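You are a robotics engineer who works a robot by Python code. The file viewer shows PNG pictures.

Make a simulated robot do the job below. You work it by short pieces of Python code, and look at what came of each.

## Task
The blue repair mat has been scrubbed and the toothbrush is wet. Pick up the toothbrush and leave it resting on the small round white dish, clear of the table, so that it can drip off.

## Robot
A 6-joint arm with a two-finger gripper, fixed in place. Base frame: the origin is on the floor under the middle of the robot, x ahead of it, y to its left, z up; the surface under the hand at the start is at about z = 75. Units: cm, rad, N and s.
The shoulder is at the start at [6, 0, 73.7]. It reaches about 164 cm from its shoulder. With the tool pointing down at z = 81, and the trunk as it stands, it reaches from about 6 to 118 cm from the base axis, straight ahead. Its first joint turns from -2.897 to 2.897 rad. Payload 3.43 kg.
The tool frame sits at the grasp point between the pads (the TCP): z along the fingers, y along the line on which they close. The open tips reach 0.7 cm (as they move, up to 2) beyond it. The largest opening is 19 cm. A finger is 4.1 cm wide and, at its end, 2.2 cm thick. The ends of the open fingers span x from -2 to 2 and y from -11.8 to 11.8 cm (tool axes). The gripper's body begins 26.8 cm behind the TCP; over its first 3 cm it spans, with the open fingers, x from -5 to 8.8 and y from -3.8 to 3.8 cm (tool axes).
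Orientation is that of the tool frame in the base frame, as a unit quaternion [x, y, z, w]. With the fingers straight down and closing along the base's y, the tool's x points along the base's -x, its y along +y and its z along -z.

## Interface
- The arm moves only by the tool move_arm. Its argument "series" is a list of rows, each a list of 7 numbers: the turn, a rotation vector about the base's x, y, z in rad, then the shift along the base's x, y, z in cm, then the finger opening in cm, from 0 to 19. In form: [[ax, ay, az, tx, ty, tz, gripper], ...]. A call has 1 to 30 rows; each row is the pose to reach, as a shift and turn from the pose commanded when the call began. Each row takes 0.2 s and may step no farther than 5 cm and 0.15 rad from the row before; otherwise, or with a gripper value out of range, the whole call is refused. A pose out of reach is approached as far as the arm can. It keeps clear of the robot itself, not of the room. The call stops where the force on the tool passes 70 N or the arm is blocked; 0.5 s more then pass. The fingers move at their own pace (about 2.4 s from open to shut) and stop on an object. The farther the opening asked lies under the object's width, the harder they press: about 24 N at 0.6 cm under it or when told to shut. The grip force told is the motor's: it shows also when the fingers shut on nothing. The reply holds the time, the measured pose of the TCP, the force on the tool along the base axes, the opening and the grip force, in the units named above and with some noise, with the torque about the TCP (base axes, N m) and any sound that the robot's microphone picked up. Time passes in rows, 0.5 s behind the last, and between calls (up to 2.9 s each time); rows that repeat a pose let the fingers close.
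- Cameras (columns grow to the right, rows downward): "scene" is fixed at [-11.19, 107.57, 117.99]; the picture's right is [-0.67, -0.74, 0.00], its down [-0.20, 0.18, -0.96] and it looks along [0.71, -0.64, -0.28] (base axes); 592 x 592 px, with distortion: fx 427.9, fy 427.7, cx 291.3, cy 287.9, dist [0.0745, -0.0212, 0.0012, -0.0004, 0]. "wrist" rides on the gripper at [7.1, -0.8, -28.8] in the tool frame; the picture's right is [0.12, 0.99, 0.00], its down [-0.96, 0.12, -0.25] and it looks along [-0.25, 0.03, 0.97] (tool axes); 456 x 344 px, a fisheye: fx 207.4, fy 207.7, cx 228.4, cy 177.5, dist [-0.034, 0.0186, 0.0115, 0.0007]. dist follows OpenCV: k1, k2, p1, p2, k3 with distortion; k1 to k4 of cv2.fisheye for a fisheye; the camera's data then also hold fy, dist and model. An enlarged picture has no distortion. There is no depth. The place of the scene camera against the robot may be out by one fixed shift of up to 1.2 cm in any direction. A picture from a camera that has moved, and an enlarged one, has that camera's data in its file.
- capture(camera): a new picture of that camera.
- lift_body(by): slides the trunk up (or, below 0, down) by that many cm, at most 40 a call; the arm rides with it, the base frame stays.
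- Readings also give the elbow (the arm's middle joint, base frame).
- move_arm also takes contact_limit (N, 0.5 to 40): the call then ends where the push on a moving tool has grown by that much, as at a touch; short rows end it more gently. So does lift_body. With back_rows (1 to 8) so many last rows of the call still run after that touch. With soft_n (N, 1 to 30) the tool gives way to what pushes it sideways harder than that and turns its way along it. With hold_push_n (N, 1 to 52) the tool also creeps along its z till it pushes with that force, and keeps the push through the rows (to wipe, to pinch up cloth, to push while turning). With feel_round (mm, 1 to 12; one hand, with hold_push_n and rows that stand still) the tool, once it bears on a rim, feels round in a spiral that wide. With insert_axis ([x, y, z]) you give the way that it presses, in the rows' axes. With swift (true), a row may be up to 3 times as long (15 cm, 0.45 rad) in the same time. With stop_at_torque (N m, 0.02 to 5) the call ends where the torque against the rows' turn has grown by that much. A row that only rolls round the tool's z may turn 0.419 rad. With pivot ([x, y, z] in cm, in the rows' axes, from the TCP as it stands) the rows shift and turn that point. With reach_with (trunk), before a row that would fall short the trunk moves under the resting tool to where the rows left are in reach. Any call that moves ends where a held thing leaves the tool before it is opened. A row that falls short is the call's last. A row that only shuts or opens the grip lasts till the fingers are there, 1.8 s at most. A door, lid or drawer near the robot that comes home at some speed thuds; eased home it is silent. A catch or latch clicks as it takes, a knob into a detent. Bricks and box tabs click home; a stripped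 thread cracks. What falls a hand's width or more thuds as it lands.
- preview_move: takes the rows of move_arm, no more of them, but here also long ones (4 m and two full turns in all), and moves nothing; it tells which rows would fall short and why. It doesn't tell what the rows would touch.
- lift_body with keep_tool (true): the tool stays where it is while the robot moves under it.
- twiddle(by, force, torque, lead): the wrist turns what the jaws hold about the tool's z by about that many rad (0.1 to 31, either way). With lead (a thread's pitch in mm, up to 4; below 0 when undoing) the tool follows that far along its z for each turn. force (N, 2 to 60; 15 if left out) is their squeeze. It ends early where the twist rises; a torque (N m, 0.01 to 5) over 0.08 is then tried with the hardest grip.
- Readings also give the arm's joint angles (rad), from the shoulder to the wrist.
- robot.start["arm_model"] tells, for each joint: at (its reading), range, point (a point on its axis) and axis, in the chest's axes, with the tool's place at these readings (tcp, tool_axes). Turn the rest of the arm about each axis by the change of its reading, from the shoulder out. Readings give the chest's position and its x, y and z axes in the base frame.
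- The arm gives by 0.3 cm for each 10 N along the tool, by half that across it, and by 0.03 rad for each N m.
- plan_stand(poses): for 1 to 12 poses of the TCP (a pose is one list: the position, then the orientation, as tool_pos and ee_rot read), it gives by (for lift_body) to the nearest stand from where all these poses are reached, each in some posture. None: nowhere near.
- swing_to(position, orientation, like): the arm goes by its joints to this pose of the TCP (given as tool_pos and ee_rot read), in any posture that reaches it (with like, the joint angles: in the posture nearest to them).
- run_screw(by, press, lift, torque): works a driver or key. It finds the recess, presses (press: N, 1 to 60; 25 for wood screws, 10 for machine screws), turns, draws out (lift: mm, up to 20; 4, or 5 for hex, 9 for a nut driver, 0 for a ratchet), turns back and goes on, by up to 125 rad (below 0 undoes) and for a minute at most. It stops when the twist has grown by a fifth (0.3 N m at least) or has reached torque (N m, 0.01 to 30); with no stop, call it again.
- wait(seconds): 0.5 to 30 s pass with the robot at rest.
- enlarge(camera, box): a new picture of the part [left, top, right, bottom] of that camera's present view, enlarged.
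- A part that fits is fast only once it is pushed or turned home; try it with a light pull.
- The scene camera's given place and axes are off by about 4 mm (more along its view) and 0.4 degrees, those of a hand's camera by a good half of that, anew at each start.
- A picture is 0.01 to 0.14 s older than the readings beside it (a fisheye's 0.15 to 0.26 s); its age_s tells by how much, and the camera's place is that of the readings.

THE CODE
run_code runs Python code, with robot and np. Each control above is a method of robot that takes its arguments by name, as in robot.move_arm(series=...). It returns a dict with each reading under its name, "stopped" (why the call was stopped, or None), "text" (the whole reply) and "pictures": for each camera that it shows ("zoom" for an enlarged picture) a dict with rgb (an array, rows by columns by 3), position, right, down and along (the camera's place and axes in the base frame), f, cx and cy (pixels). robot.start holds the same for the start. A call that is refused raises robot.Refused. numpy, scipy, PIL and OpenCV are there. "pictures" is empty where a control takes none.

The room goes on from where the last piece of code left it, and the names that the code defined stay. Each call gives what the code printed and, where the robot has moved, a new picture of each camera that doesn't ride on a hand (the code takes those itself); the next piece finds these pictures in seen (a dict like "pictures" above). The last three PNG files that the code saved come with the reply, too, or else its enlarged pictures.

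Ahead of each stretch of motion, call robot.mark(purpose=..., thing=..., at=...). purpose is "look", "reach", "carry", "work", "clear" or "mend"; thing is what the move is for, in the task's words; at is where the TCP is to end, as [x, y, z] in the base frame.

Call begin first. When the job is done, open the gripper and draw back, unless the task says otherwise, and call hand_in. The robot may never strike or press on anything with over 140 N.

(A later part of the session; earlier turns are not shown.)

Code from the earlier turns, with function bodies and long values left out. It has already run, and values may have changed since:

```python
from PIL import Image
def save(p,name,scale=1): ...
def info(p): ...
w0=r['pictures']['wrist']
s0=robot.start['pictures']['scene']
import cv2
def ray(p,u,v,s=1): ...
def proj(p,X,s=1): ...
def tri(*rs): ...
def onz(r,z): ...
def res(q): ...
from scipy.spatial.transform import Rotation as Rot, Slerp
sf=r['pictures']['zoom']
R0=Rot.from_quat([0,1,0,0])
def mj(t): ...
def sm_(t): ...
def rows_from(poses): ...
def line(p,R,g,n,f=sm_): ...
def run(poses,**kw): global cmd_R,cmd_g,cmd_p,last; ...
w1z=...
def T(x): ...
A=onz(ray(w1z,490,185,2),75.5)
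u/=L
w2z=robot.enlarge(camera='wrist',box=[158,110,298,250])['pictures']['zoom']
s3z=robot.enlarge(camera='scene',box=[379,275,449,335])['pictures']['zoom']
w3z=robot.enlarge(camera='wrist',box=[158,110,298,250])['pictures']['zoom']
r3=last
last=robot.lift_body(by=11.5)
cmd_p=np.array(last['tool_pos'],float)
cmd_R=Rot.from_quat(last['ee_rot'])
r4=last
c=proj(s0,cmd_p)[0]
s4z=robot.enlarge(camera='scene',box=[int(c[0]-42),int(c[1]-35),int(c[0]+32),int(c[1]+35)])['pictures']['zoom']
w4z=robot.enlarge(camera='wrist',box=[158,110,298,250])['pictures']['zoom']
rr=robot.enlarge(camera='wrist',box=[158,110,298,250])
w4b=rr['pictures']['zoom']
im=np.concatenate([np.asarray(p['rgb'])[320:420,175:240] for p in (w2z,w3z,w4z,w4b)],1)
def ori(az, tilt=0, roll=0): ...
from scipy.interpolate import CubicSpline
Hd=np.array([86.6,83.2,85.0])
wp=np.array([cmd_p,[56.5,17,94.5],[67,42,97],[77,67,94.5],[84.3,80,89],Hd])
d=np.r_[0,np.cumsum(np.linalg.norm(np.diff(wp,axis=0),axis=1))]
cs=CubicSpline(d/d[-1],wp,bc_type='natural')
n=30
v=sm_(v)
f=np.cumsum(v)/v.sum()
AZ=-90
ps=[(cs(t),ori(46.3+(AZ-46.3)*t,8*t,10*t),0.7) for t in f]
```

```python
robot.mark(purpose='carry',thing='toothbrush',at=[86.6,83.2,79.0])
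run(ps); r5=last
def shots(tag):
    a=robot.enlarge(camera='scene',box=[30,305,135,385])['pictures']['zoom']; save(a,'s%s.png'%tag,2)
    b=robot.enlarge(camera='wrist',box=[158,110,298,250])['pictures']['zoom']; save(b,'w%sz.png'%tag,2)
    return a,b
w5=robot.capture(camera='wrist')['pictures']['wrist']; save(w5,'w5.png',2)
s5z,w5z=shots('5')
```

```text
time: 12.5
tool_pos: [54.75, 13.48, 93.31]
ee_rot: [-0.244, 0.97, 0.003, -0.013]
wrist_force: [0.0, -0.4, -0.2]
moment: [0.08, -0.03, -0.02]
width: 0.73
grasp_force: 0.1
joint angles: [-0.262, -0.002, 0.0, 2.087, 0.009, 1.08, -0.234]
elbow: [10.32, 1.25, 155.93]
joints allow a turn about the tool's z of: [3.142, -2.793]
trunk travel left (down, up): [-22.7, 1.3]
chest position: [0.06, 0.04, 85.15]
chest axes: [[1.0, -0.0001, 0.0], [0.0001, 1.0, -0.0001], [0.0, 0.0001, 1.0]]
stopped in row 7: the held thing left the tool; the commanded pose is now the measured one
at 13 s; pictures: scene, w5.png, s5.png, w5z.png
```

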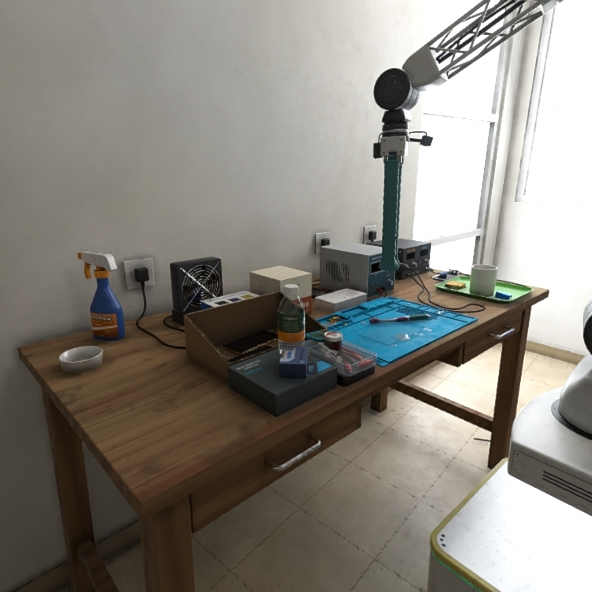

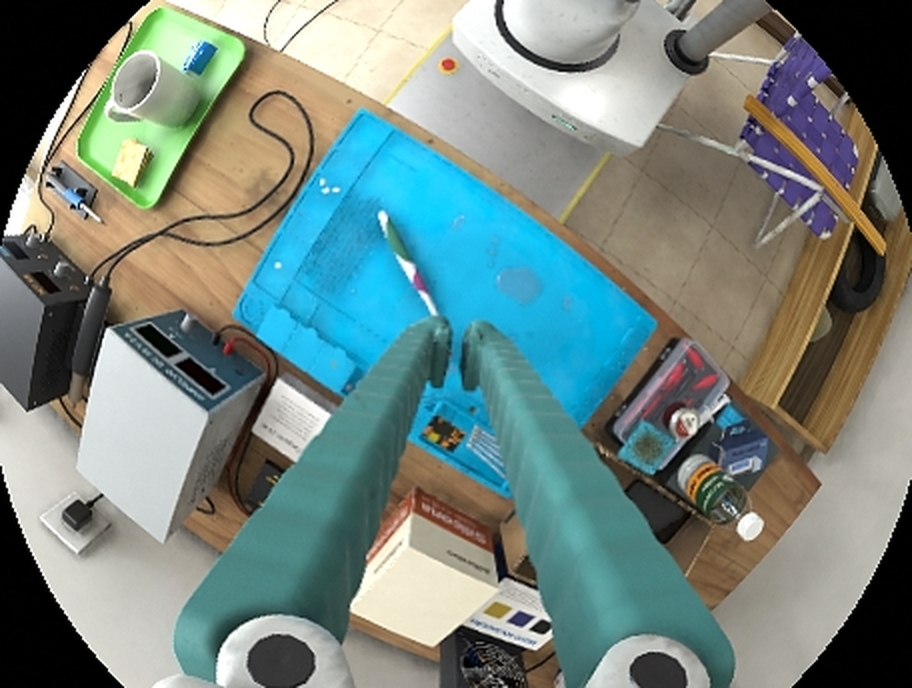

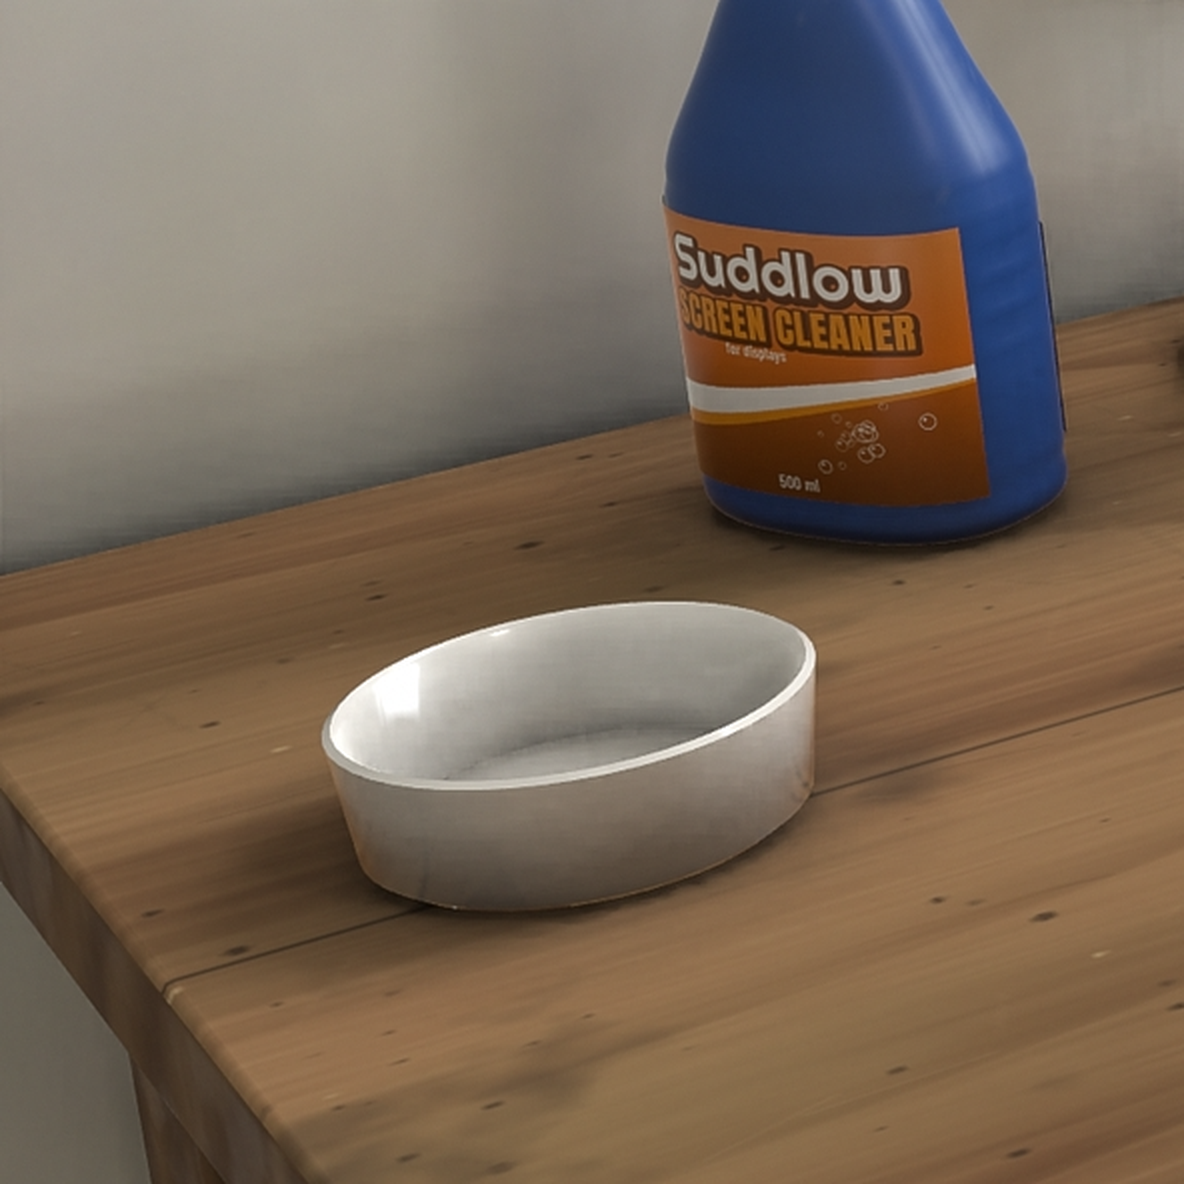

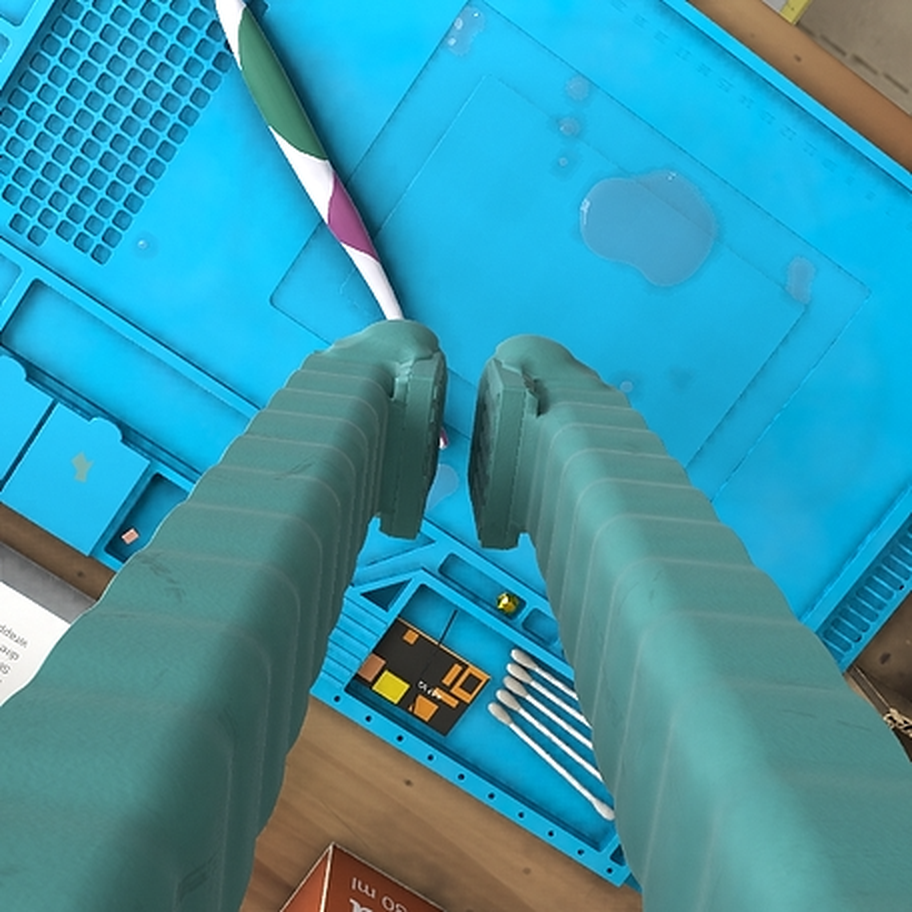

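```python
cmd_g=0.7
c=proj(s0,cmd_p)[0]; print(c)
s6f=robot.enlarge(camera='scene',box=[int(c[0]-16),int(c[1]-18),int(c[0]+18),int(c[1]+16)])['pictures']['zoom']
def bright(p,name,s,g=0.6):
    a=(np.asarray(p['rgb'])/255.)**g*255
    im=Image.fromarray(a.astype(np.uint8)); im.resize((im.width*s,im.height*s),Image.LANCZOS).save(name)
bright(s6f,'s6f.png',2,0.5)
w6f=robot.enlarge(camera='wrist',box=[204,153,252,201])['pictures']['zoom']; bright(w6f,'w6f.png',3,0.8); print(info(w6f))
s6b=robot.enlarge(camera='scene',box=[362,295,442,345])['pictures']['zoom']; save(s6b,'s6b.png',2)
```

```text
[387.55 261.04]
{'position': array([ 49.7 ,   9.3 , 122.11]), 'right': array([-0.57,  0.82,  0.01]), 'down': array([0.8 , 0.56, 0.23]), 'along': array([ 0.18,  0.14, -0.97]), 'f': 1701.1, 'cx': 231.5, 'cy': 232.1, 'age_s': 0.191}
at 13 s; pictures: s6f.png, w6f.png, s6b.png
```

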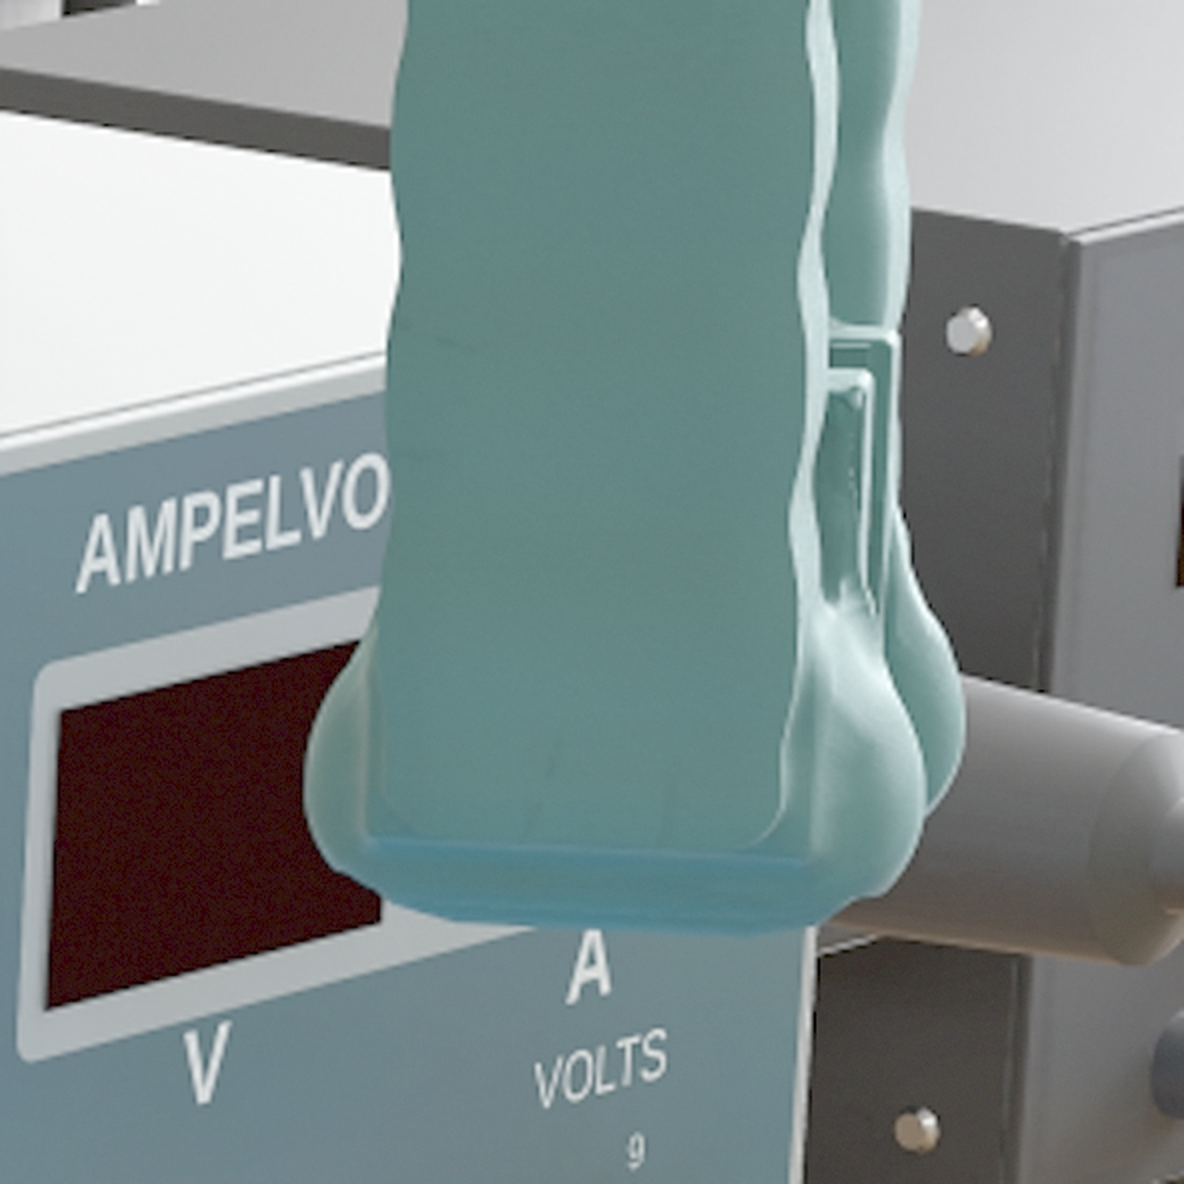

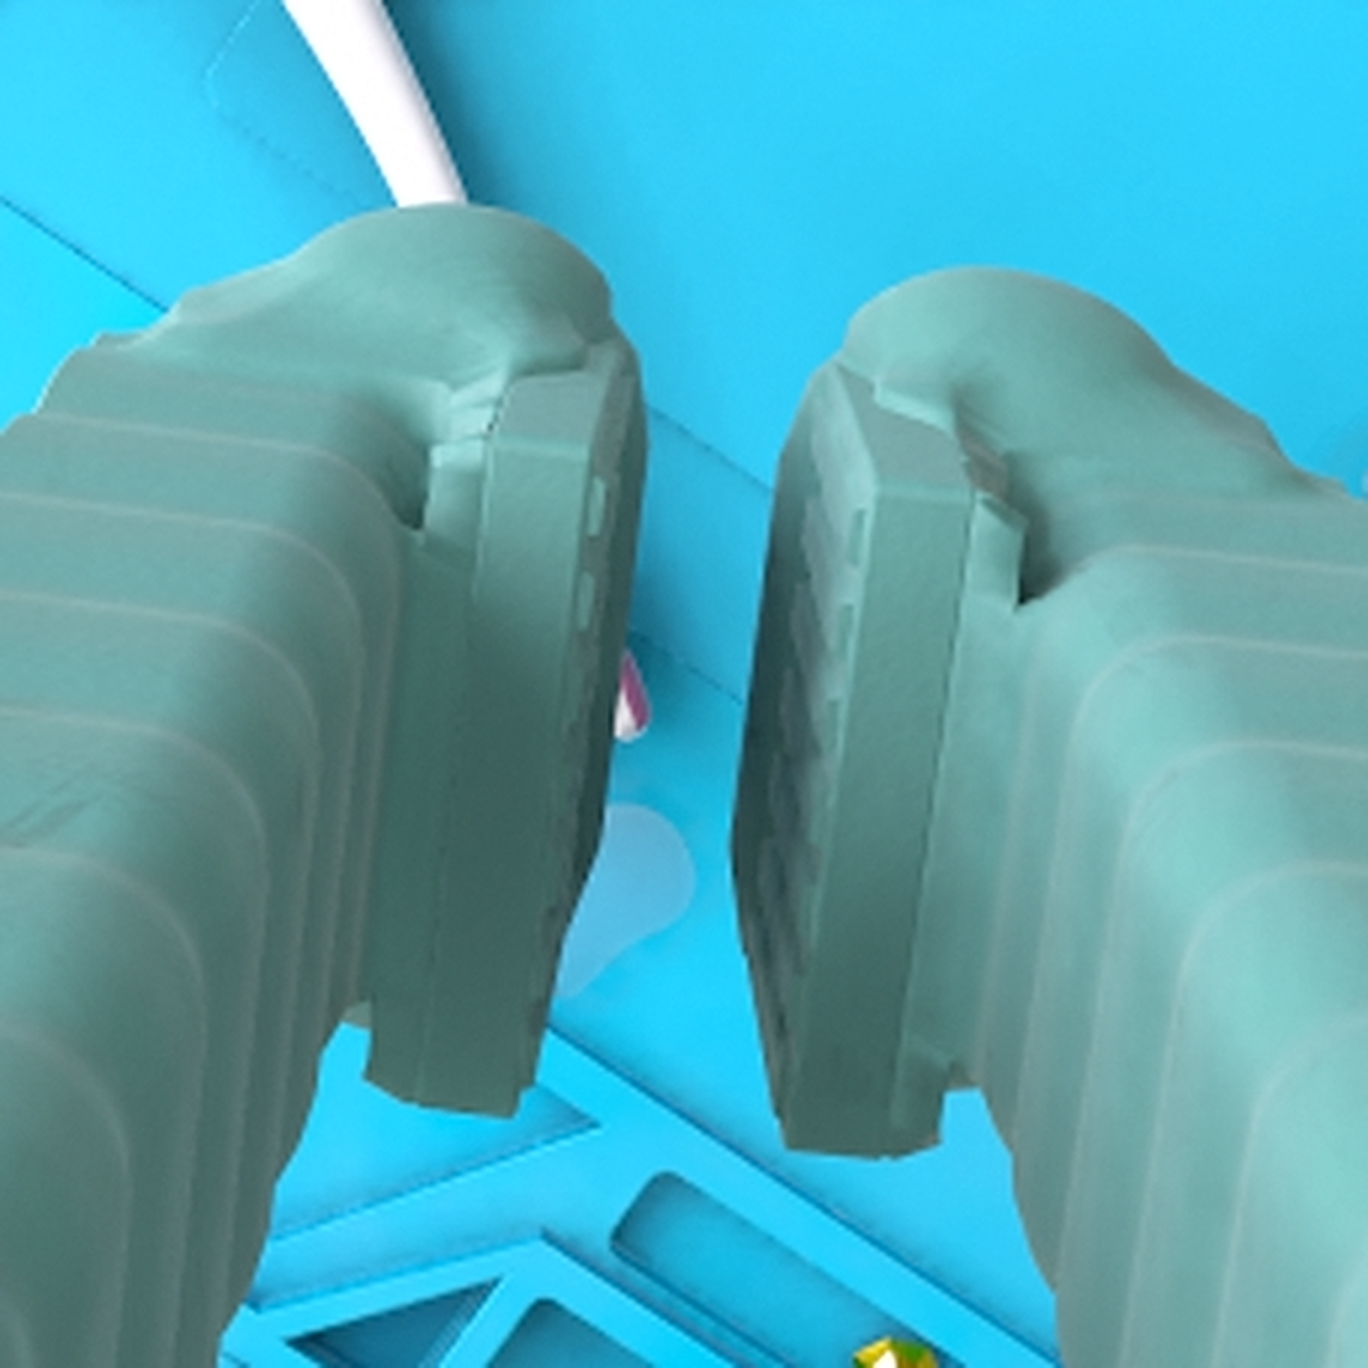

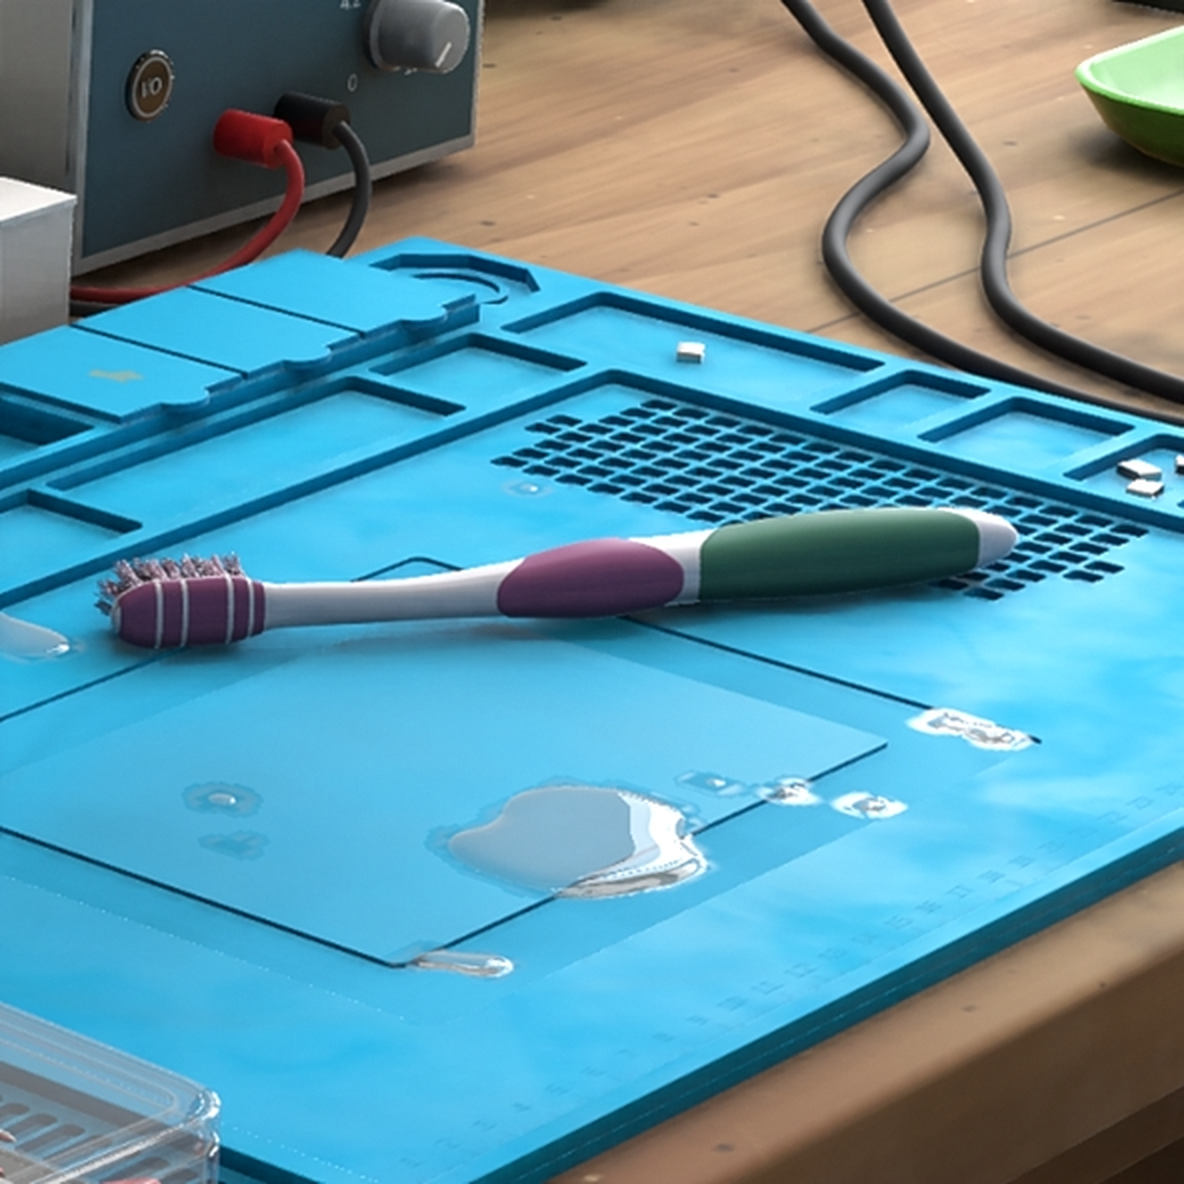

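```python
tp=np.array(r5['tool_pos']);tR=Rot.from_quat(r5['ee_rot'])
for z in (-2,-1.8,-1.6,0,0.8,1,1.2,1.4,1.6,2):
    print(z,proj(w6f,[T([0,0,z]),T([1.2,0.37,z]),T([-1.2,0.37,z]),T([1.8,0.8,z]),T([-1.8,0.8,z]),T([2.05,1.3,z])],3).round().tolist())
# rectify scene pictures on the tool plane y=const
def rect(p,r,y,xs,zs,k=100,g=0.55):
    tp=np.array(r['tool_pos']);tR=Rot.from_quat(r['ee_rot'])
    X,Z=np.meshgrid(np.arange(*xs,1/k),np.arange(*zs,1/k))
    P=tp+tR.apply(np.stack([X,X*0+y,Z],-1).reshape(-1,3))
    uv=proj(p,P).reshape(*X.shape,2).astype(np.float32)
    a=((np.asarray(p['rgb'])/255.)**g*255).astype(np.uint8)
    im=cv2.remap(a,uv[...,0],uv[...,1],cv2.INTER_CUBIC)
    for x in range(int(np.ceil(xs[0])),int(xs[1])+1):
        for z in range(int(np.ceil(zs[0])),int(zs[1])+1):
            cv2.circle(im,(int((x-xs[0])*k),int((z-zs[0])*k)),3 if x==0 or z==0 else 2,(255,0,0) if x==0 or z==0 else (255,255,0),-1)
    return im
Image.fromarray(np.concatenate([rect(s3z,r3,0,(-11.5,9),(-3,3.5),60),rect(s4z,r4,0,(-11.5,9),(-3,3.5),60),rect(s4z,r4,1.7,(-11.5,9),(-3,3.5),60)],0)).save('r1.png')
Image.fromarray(rect(s6f,r5,1.3,(-4,4),(-3,3),120)).save('r2.png')
a=np.asarray(sf['rgb']); a=((a/255.)**.5*255).astype(np.uint8)
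Image.fromarray(np.concatenate([a[310:450,35:185],a[255:395,420:570]],1)).resize((1500,700),Image.LANCZOS).save('r3.png')
```

```text
-2 [[716.0, 747.0], [811.0, 540.0], [757.0, 965.0], [905.0, 440.0], [821.0, 1078.0], [1004.0, 405.0]]
-1.8 [[716.0, 738.0], [810.0, 532.0], [756.0, 954.0], [903.0, 433.0], [820.0, 1066.0], [1002.0, 398.0]]
-1.6 [[715.0, 728.0], [809.0, 524.0], [756.0, 944.0], [902.0, 425.0], [820.0, 1055.0], [1000.0, 391.0]]
0 [[714.0, 658.0], [803.0, 463.0], [753.0, 862.0], [891.0, 369.0], [813.0, 968.0], [984.0, 337.0]]
0.8 [[714.0, 625.0], [801.0, 435.0], [752.0, 825.0], [886.0, 344.0], [810.0, 928.0], [976.0, 312.0]]
1 [[714.0, 617.0], [800.0, 428.0], [751.0, 816.0], [885.0, 338.0], [810.0, 918.0], [974.0, 306.0]]
1.2 [[714.0, 609.0], [799.0, 422.0], [751.0, 807.0], [884.0, 331.0], [809.0, 909.0], [973.0, 300.0]]
1.4 [[714.0, 601.0], [799.0, 415.0], [751.0, 798.0], [882.0, 325.0], [808.0, 899.0], [971.0, 294.0]]
1.6 [[714.0, 594.0], [798.0, 409.0], [750.0, 789.0], [881.0, 319.0], [808.0, 890.0], [969.0, 288.0]]
2 [[713.0, 579.0], [797.0, 396.0], [750.0, 772.0], [879.0, 308.0], [806.0, 872.0], [966.0, 277.0]]
at 13 s; pictures: r1.png, r2.png, r3.png
```

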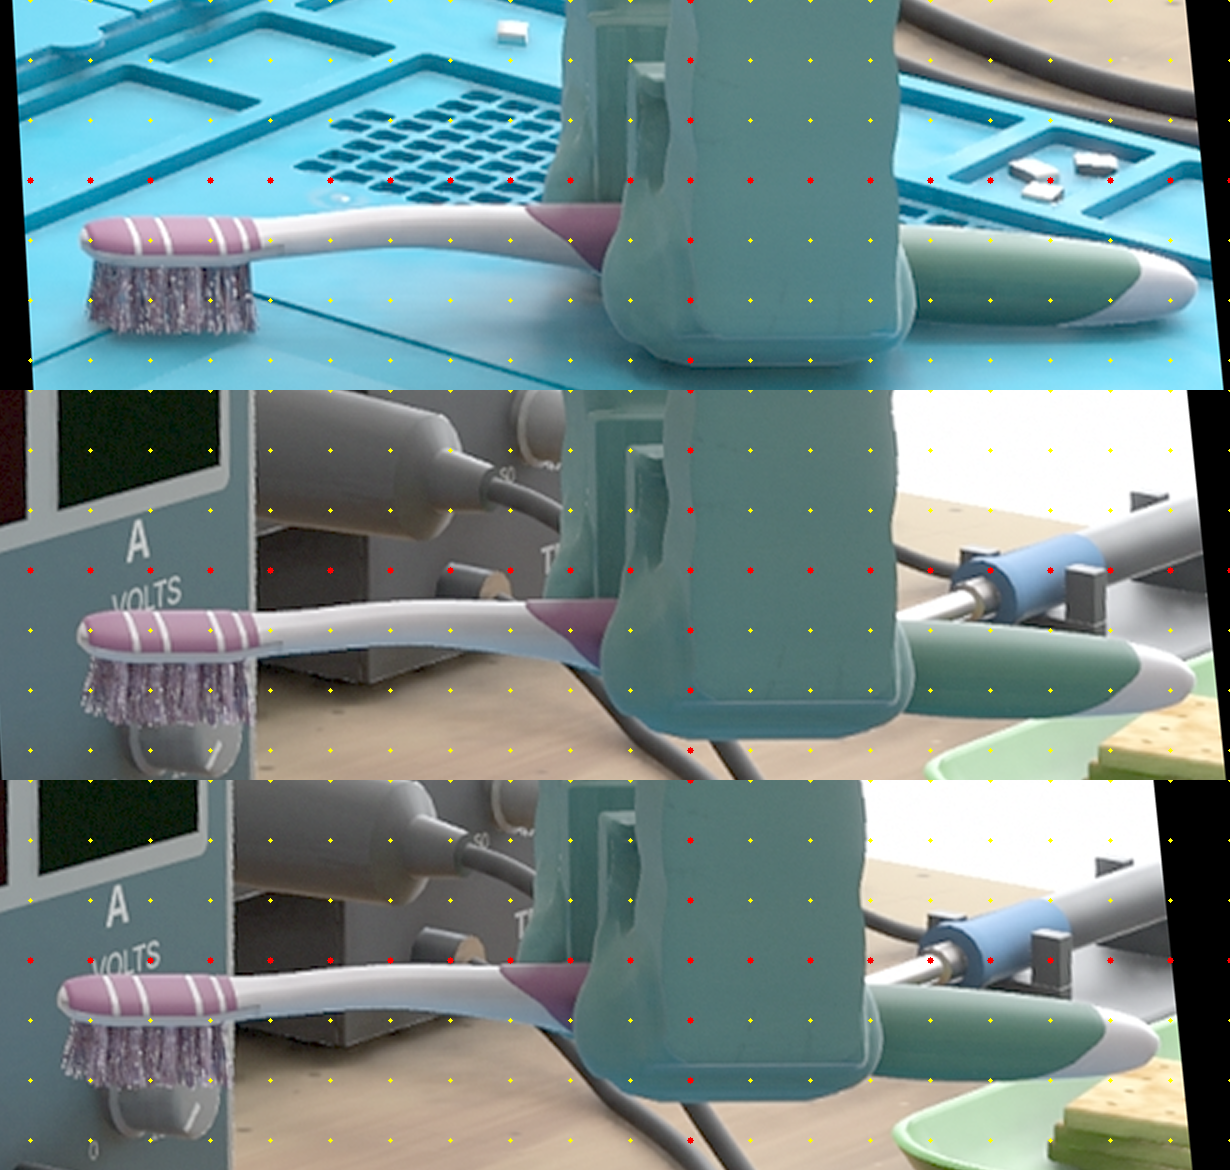

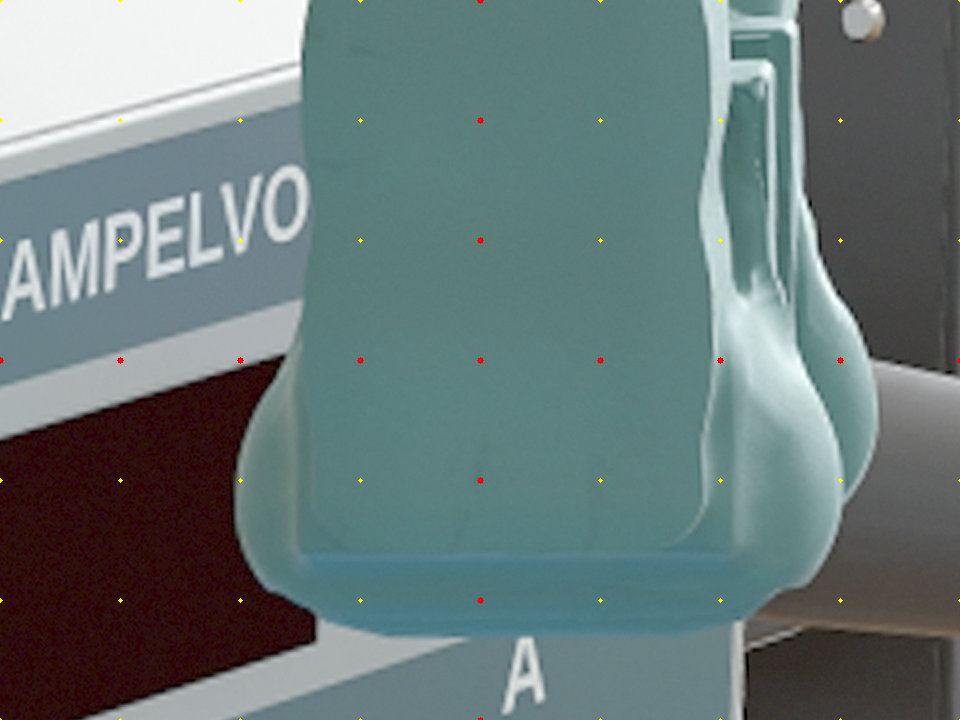

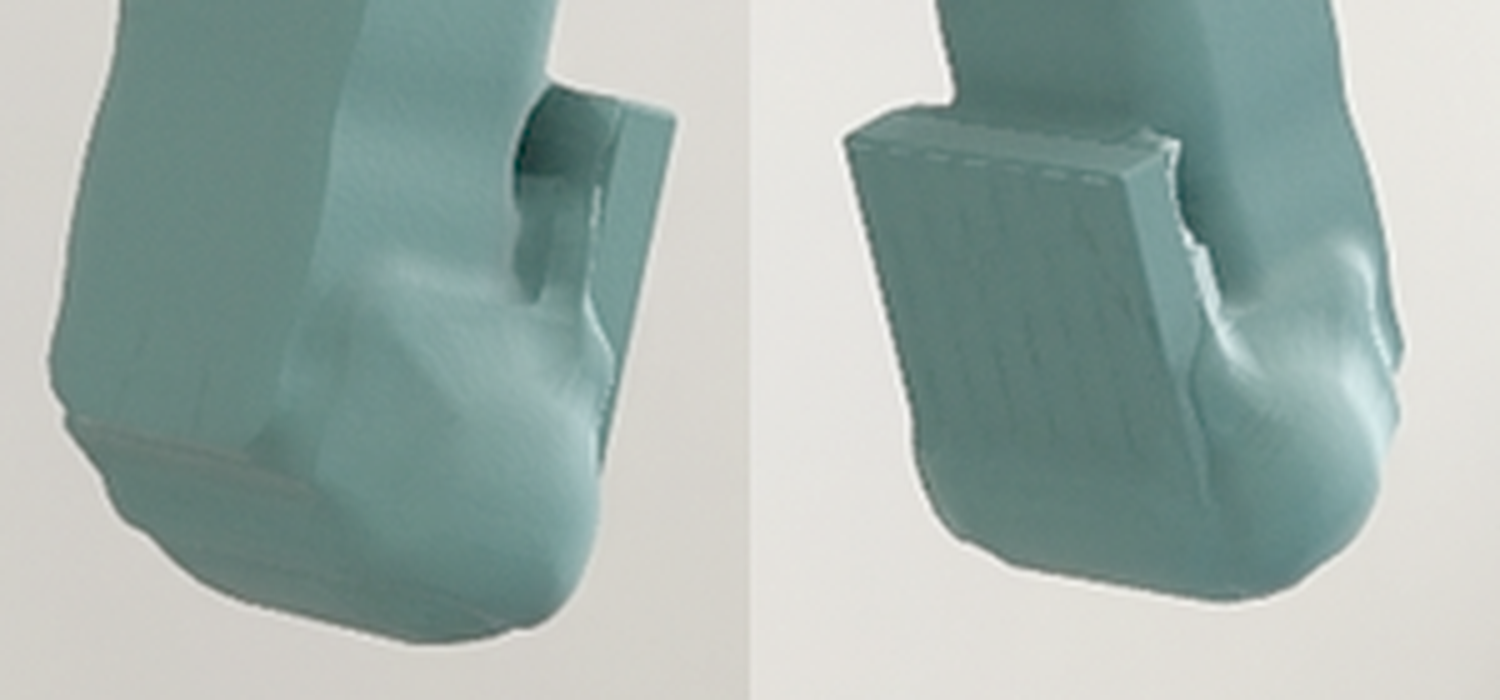

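```python
w6b=robot.enlarge(camera='wrist',box=[168,98,244,182])['pictures']['zoom']; save(w6b,'w6b.png',3)
def topview(p,A,u,z,k=70,ss=(-1,20),ww=(-2.5,2.5)):
    n_=np.array([-u[1],u[0],0])
    S,W=np.meshgrid(np.arange(*ss,1/k),-np.arange(*ww,1/k))
    P=np.stack([A[0]+S*u[0]+W*n_[0],A[1]+S*u[1]+W*n_[1],S*0+z],-1).reshape(-1,3)
    uv=proj(p,P).reshape(*S.shape,2).astype(np.float32)
    return cv2.remap(np.asarray(p['rgb']).astype(np.uint8),uv[...,0],uv[...,1],cv2.INTER_CUBIC)
def prof(im,k=70,smax=19):
    a=im.astype(float); out=[]
    mat=((a[...,2]-a[...,0])/(a[...,2]+a[...,0]+1)>0.38)
    for s_ in np.arange(0.25,smax,0.5):
        col=~mat[:,int((s_+1)*k)]
        idx=np.where(col[60:-60])[0]+60
        if len(idx): out.append((s_,2.5-idx.min()/k,2.5-(idx.max()+1)/k))
    return np.array(out)
im1=topview(w2z,A,u,76.1); pw=prof(im1); print(np.c_[pw,pw[:,1]-pw[:,2]])
Image.fromarray(im1).save('tv1.png')
```

```text
[[ 0.75  0.44 -0.36  0.8 ]
 [ 1.25  0.61 -0.53  1.14]
 [ 1.75  0.61 -0.6   1.21]
 [ 2.25  0.73 -0.63  1.36]
 [ 2.75  0.76 -0.64  1.4 ]
 [ 3.25  0.79 -0.7   1.49]
 [ 3.75  0.79 -0.71  1.5 ]
 [ 4.25  0.81 -0.71  1.53]
 [ 4.75  0.81 -0.73  1.54]
 [ 5.25  0.77 -0.69  1.46]
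 [ 5.75  0.77 -0.69  1.46]
 [ 6.25  0.73 -0.64  1.37]
 [ 6.75  0.69 -0.63  1.31]
 [ 7.25  0.67 -0.63  1.3 ]
 [ 7.75  0.67 -0.63  1.3 ]
 [ 8.25  0.7  -0.64  1.34]
 [ 8.75  0.76 -0.73  1.49]
 [ 9.25  0.77 -0.76  1.53]
 [ 9.75  0.77 -0.73  1.5 ]
 [10.25  0.73 -0.69  1.41]
 [10.75  0.66 -0.63  1.29]
 [11.25  0.6  -0.56  1.16]
 [11.75  0.53 -0.5   1.03]
 [12.25  0.49 -0.49  0.97]
 [12.75  0.46 -0.46  0.91]
 [13.25  0.43 -0.43  0.86]
 [13.75  0.43 -0.43  0.86]
 [14.25  0.41 -0.43  0.84]
 [14.75  0.41 -0.44  0.86]
 [15.25  0.41 -0.46  0.87]
 [15.75  0.43 -0.47  0.9 ]
 [16.25  0.6  -0.71  1.31]
 [16.75  0.6  -0.74  1.34]
 [17.25  0.69 -0.74  1.43]
 [17.75  0.67 -0.77  1.44]
 [18.25  0.67 -0.74  1.41]
 [18.75  0.63 -0.7   1.33]]
at 13 s; pictures: w6b.png, tv1.png
```

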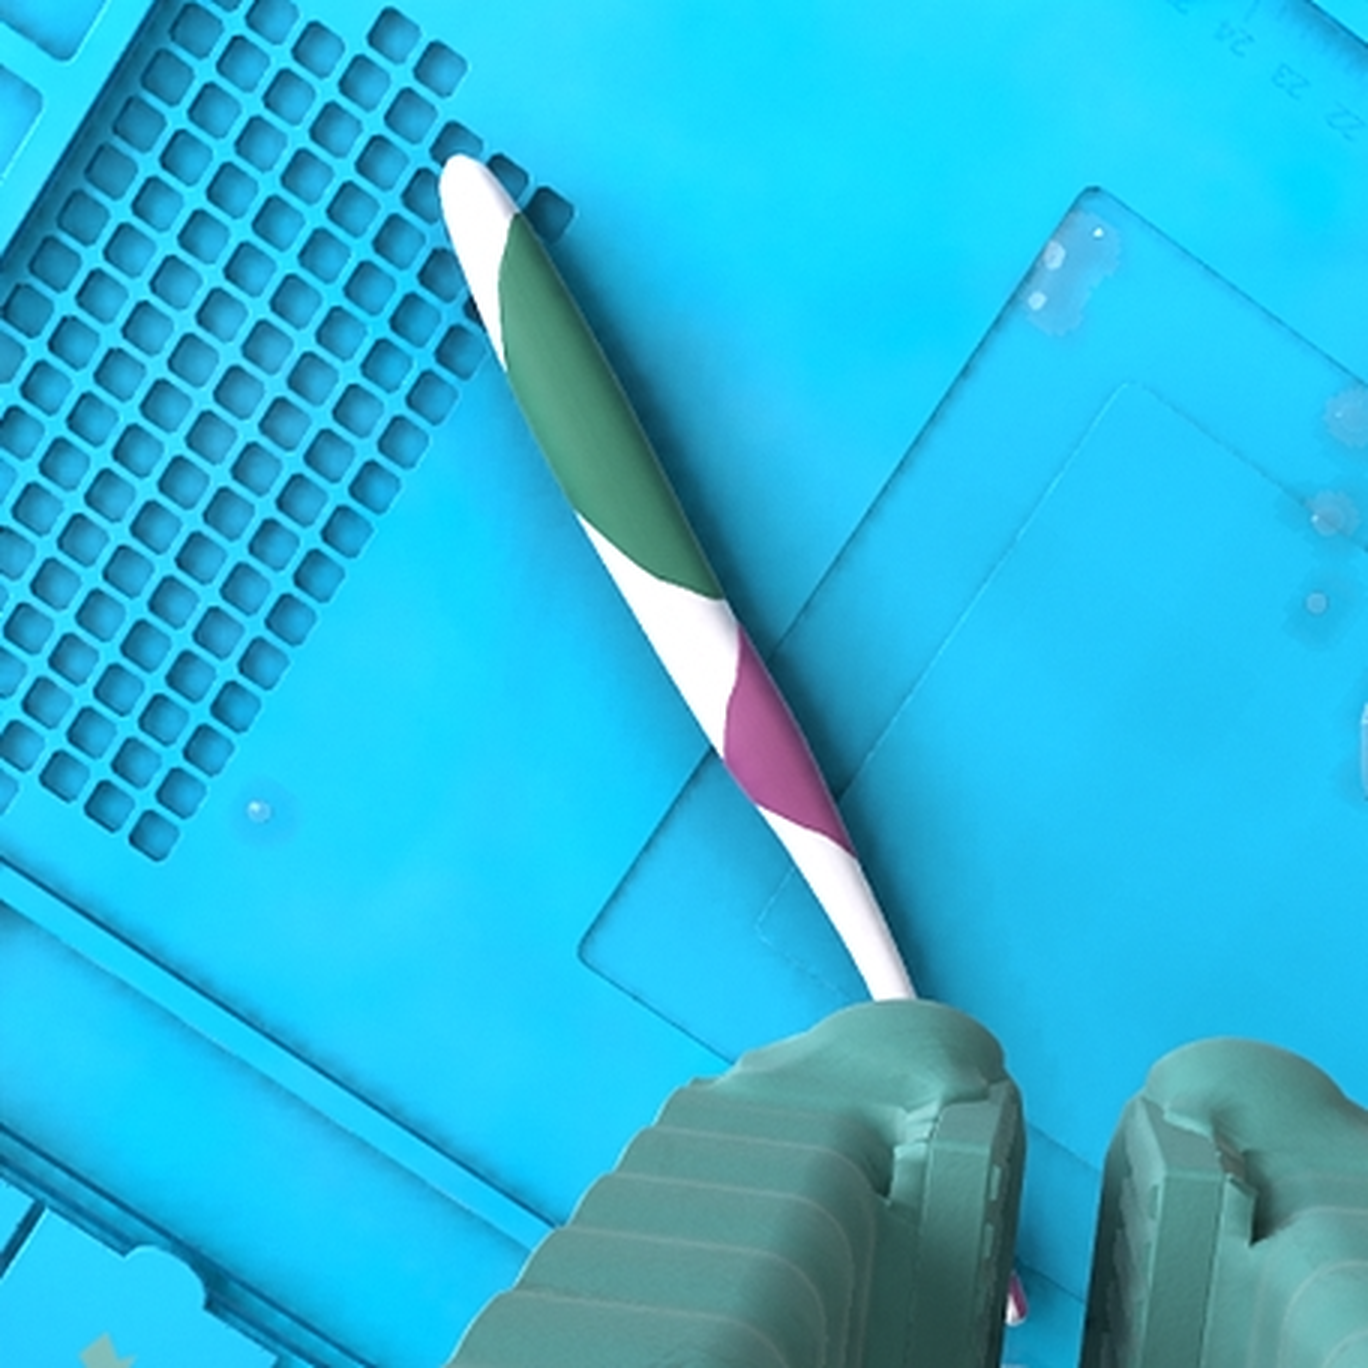

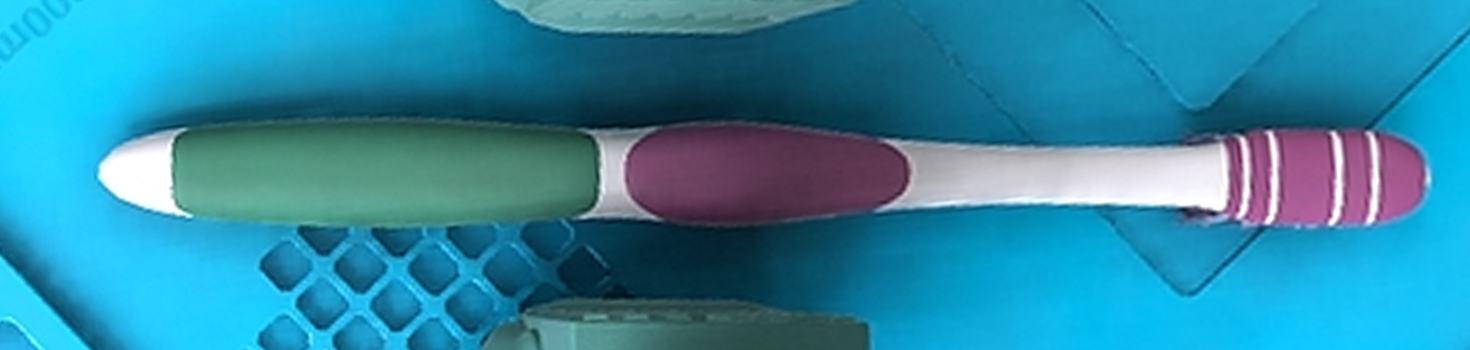

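```python
print('tail',*tri(ray(w6b,452,155,3),ray(s6b,1019,535,2)))
print('head',*tri(ray(w6b,1019,1324,3),ray(s6b,109,617,2)))
print('linecorner',onz(ray(w6b,1090,184,3),75.05),onz(ray(w1z,721,432,2),75.05),onz(ray(w2z,768,402,2),75.05))
A2=onz(ray(w6b,452,155,3),75.85);B2=onz(ray(w6b,1019,1324,3),75.75);u2=B2-A2;u2[2]=0;print(A2,B2,np.linalg.norm(u2));u2/=np.linalg.norm(u2);n2=np.array([-u2[1],u2[0],0]);print(np.degrees(np.arctan2(u2[1],u2[0])))
im2=topview(w6b,A2,u2,75.8); pt=prof(im2,smax=14); print(np.c_[pt,pt[:,1]-pt[:,2],(pt[:,1]+pt[:,2])/2])
Image.fromarray(im2).save('tv2.png')
```

```text
tail [49.19 -0.56 75.83] [array([-0.34, -0.2 ,  0.04]), array([ 0.34,  0.2 , -0.04])]
head [58.53 15.65 75.74] [array([-0.34, -0.21, -0.1 ]), array([0.34, 0.21, 0.1 ])]
linecorner [44.6   7.19 75.05] [44.18  7.15 75.05] [44.42  7.47 75.05]
[49.53 -0.34 75.85] [58.88 15.88 75.75] 18.72248363757966
60.01475303155713
[[ 0.25  0.31 -0.37  0.69 -0.03]
 [ 0.75  0.46 -0.53  0.99 -0.04]
 [ 1.25  0.53 -0.6   1.13 -0.04]
 [ 1.75  0.54 -0.64  1.19 -0.05]
 [ 2.25  0.53 -0.67  1.2  -0.07]
 [ 2.75  0.64 -0.7   1.34 -0.03]
 [ 3.25  0.69 -0.69  1.37  0.  ]
 [ 3.75  0.71 -0.7   1.41  0.01]
 [ 4.25  0.71 -0.7   1.41  0.01]
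 [ 4.75  0.73 -0.66  1.39  0.04]
 [ 5.25  0.73 -0.67  1.4   0.03]
 [ 5.75  0.73 -0.64  1.37  0.04]
 [ 6.25  0.74 -0.6   1.34  0.07]
 [ 6.75  0.76 -0.56  1.31  0.1 ]
 [ 7.25  0.77 -0.51  1.29  0.13]
 [ 7.75  0.84 -0.47  1.31  0.19]
 [ 8.25  0.87 -0.43  1.3   0.22]
 [ 8.75  0.9  -0.37  1.27  0.26]
 [ 9.25  0.93 -0.34  1.27  0.29]
 [ 9.75  0.93 -0.24  1.17  0.34]
 [10.25  0.91 -0.13  1.04  0.39]
 [10.75  0.9  -0.04  0.94  0.43]
 [11.25  0.87  0.01  0.86  0.44]
 [11.75  0.84  0.07  0.77  0.46]
 [12.25  0.83  0.11  0.71  0.47]
 [12.75  0.81  0.13  0.69  0.47]
 [13.25  0.77 -1.64  2.41 -0.44]
 [13.75  1.06 -1.64  2.7  -0.29]]
at 13 s; pictures: tv2.png
```

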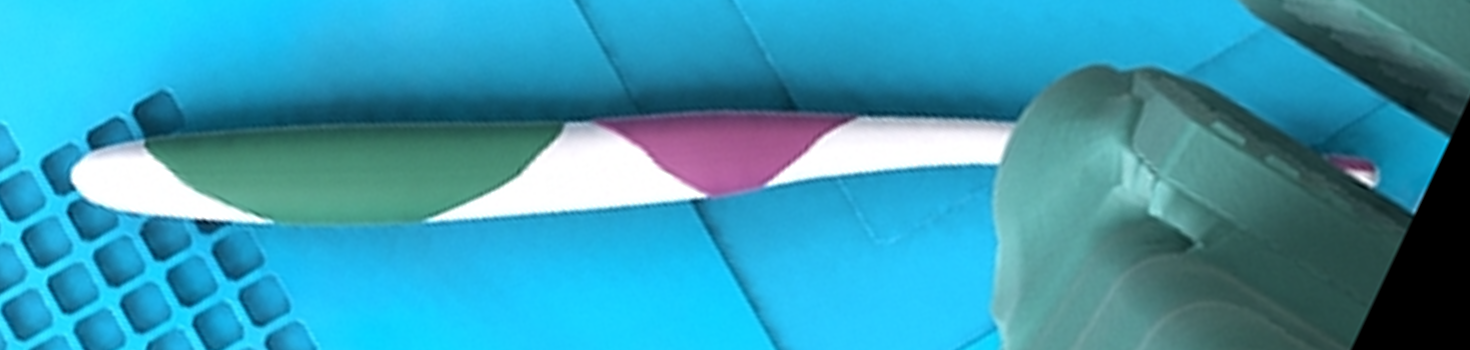

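```python
G2=np.array([53.05,6.5,77.2])
robot.mark(purpose='mend',thing='toothbrush',at=[float(x) for x in G2])
run(line(G2+[0,0,2.8],ori(64.6),3.2,9)); r7=last
w7z=robot.enlarge(camera='wrist',box=[158,110,298,250])['pictures']['zoom']; save(w7z,'w7z.png',2)
def toolview(p,r,z,k=70,xs=(9.5,-12),ys=(3,-3)):
    tp=np.array(r['tool_pos']);tR=Rot.from_quat(r['ee_rot'])
    X,Y=np.meshgrid(np.arange(*xs,-1/k),np.arange(*ys,-1/k))
    P=np.stack([X,Y,X*0+z],-1).reshape(-1,3)
    q=dict(p); q.update(CAM)
    uv=proj(q,P).reshape(*X.shape,2).astype(np.float32)
    im=cv2.remap(np.asarray(p['rgb']).astype(np.uint8),uv[...,0],uv[...,1],cv2.INTER_CUBIC)
    for x in range(int(np.ceil(xs[1])),int(xs[0])+1):
        for y in range(int(np.ceil(ys[1])),int(ys[0])+1):
            cv2.circle(im,(int((xs[0]-x)*k),int((ys[0]-y)*k)),2 if x==0 or y==0 else 1,(255,0,0) if x==0 or y==0 else (255,255,0),-1)
    return im
r0=robot.start; R_=Rot.from_quat(r0['ee_rot']).inv()
CAM=dict(position=np.array([7.1,-0.8,-28.8]),right=R_.apply(w0['right']),down=R_.apply(w0['down']),along=R_.apply(w0['along']))
print(R_.apply(w0['position']-np.array(r0['tool_pos'])))
Image.fromarray(np.concatenate([toolview(w7z,r7,r7['tool_pos'][2]-75.85),toolview(w7z,r7,0.6)],0)).save('tv.png')
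```

```text
time: 15.2
tool_pos: [53.16, 6.54, 80.07]
ee_rot: [-0.535, 0.845, 0.001, 0.0]
wrist_force: [0.4, 0.2, -0.4]
moment: [-0.02, 0.01, 0.01]
width: 3.21
grasp_force: 0.1
joint angles: [-0.136, 0.058, 0.0, 2.325, 0.002, 0.759, -0.993]
elbow: [14.76, 1.0, 155.59]
joints allow a turn about the tool's z of: [4.014, -1.92]
trunk travel left (down, up): [-22.7, 1.3]
chest position: [0.07, 0.04, 85.15]
chest axes: [[1.0, 0.0, 0.0], [0.0, 1.0, -0.0001], [0.0, 0.0001, 1.0]]
[  7.26  -0.82 -28.77]
at 15 s; pictures: scene, w7z.png, tv.png
```

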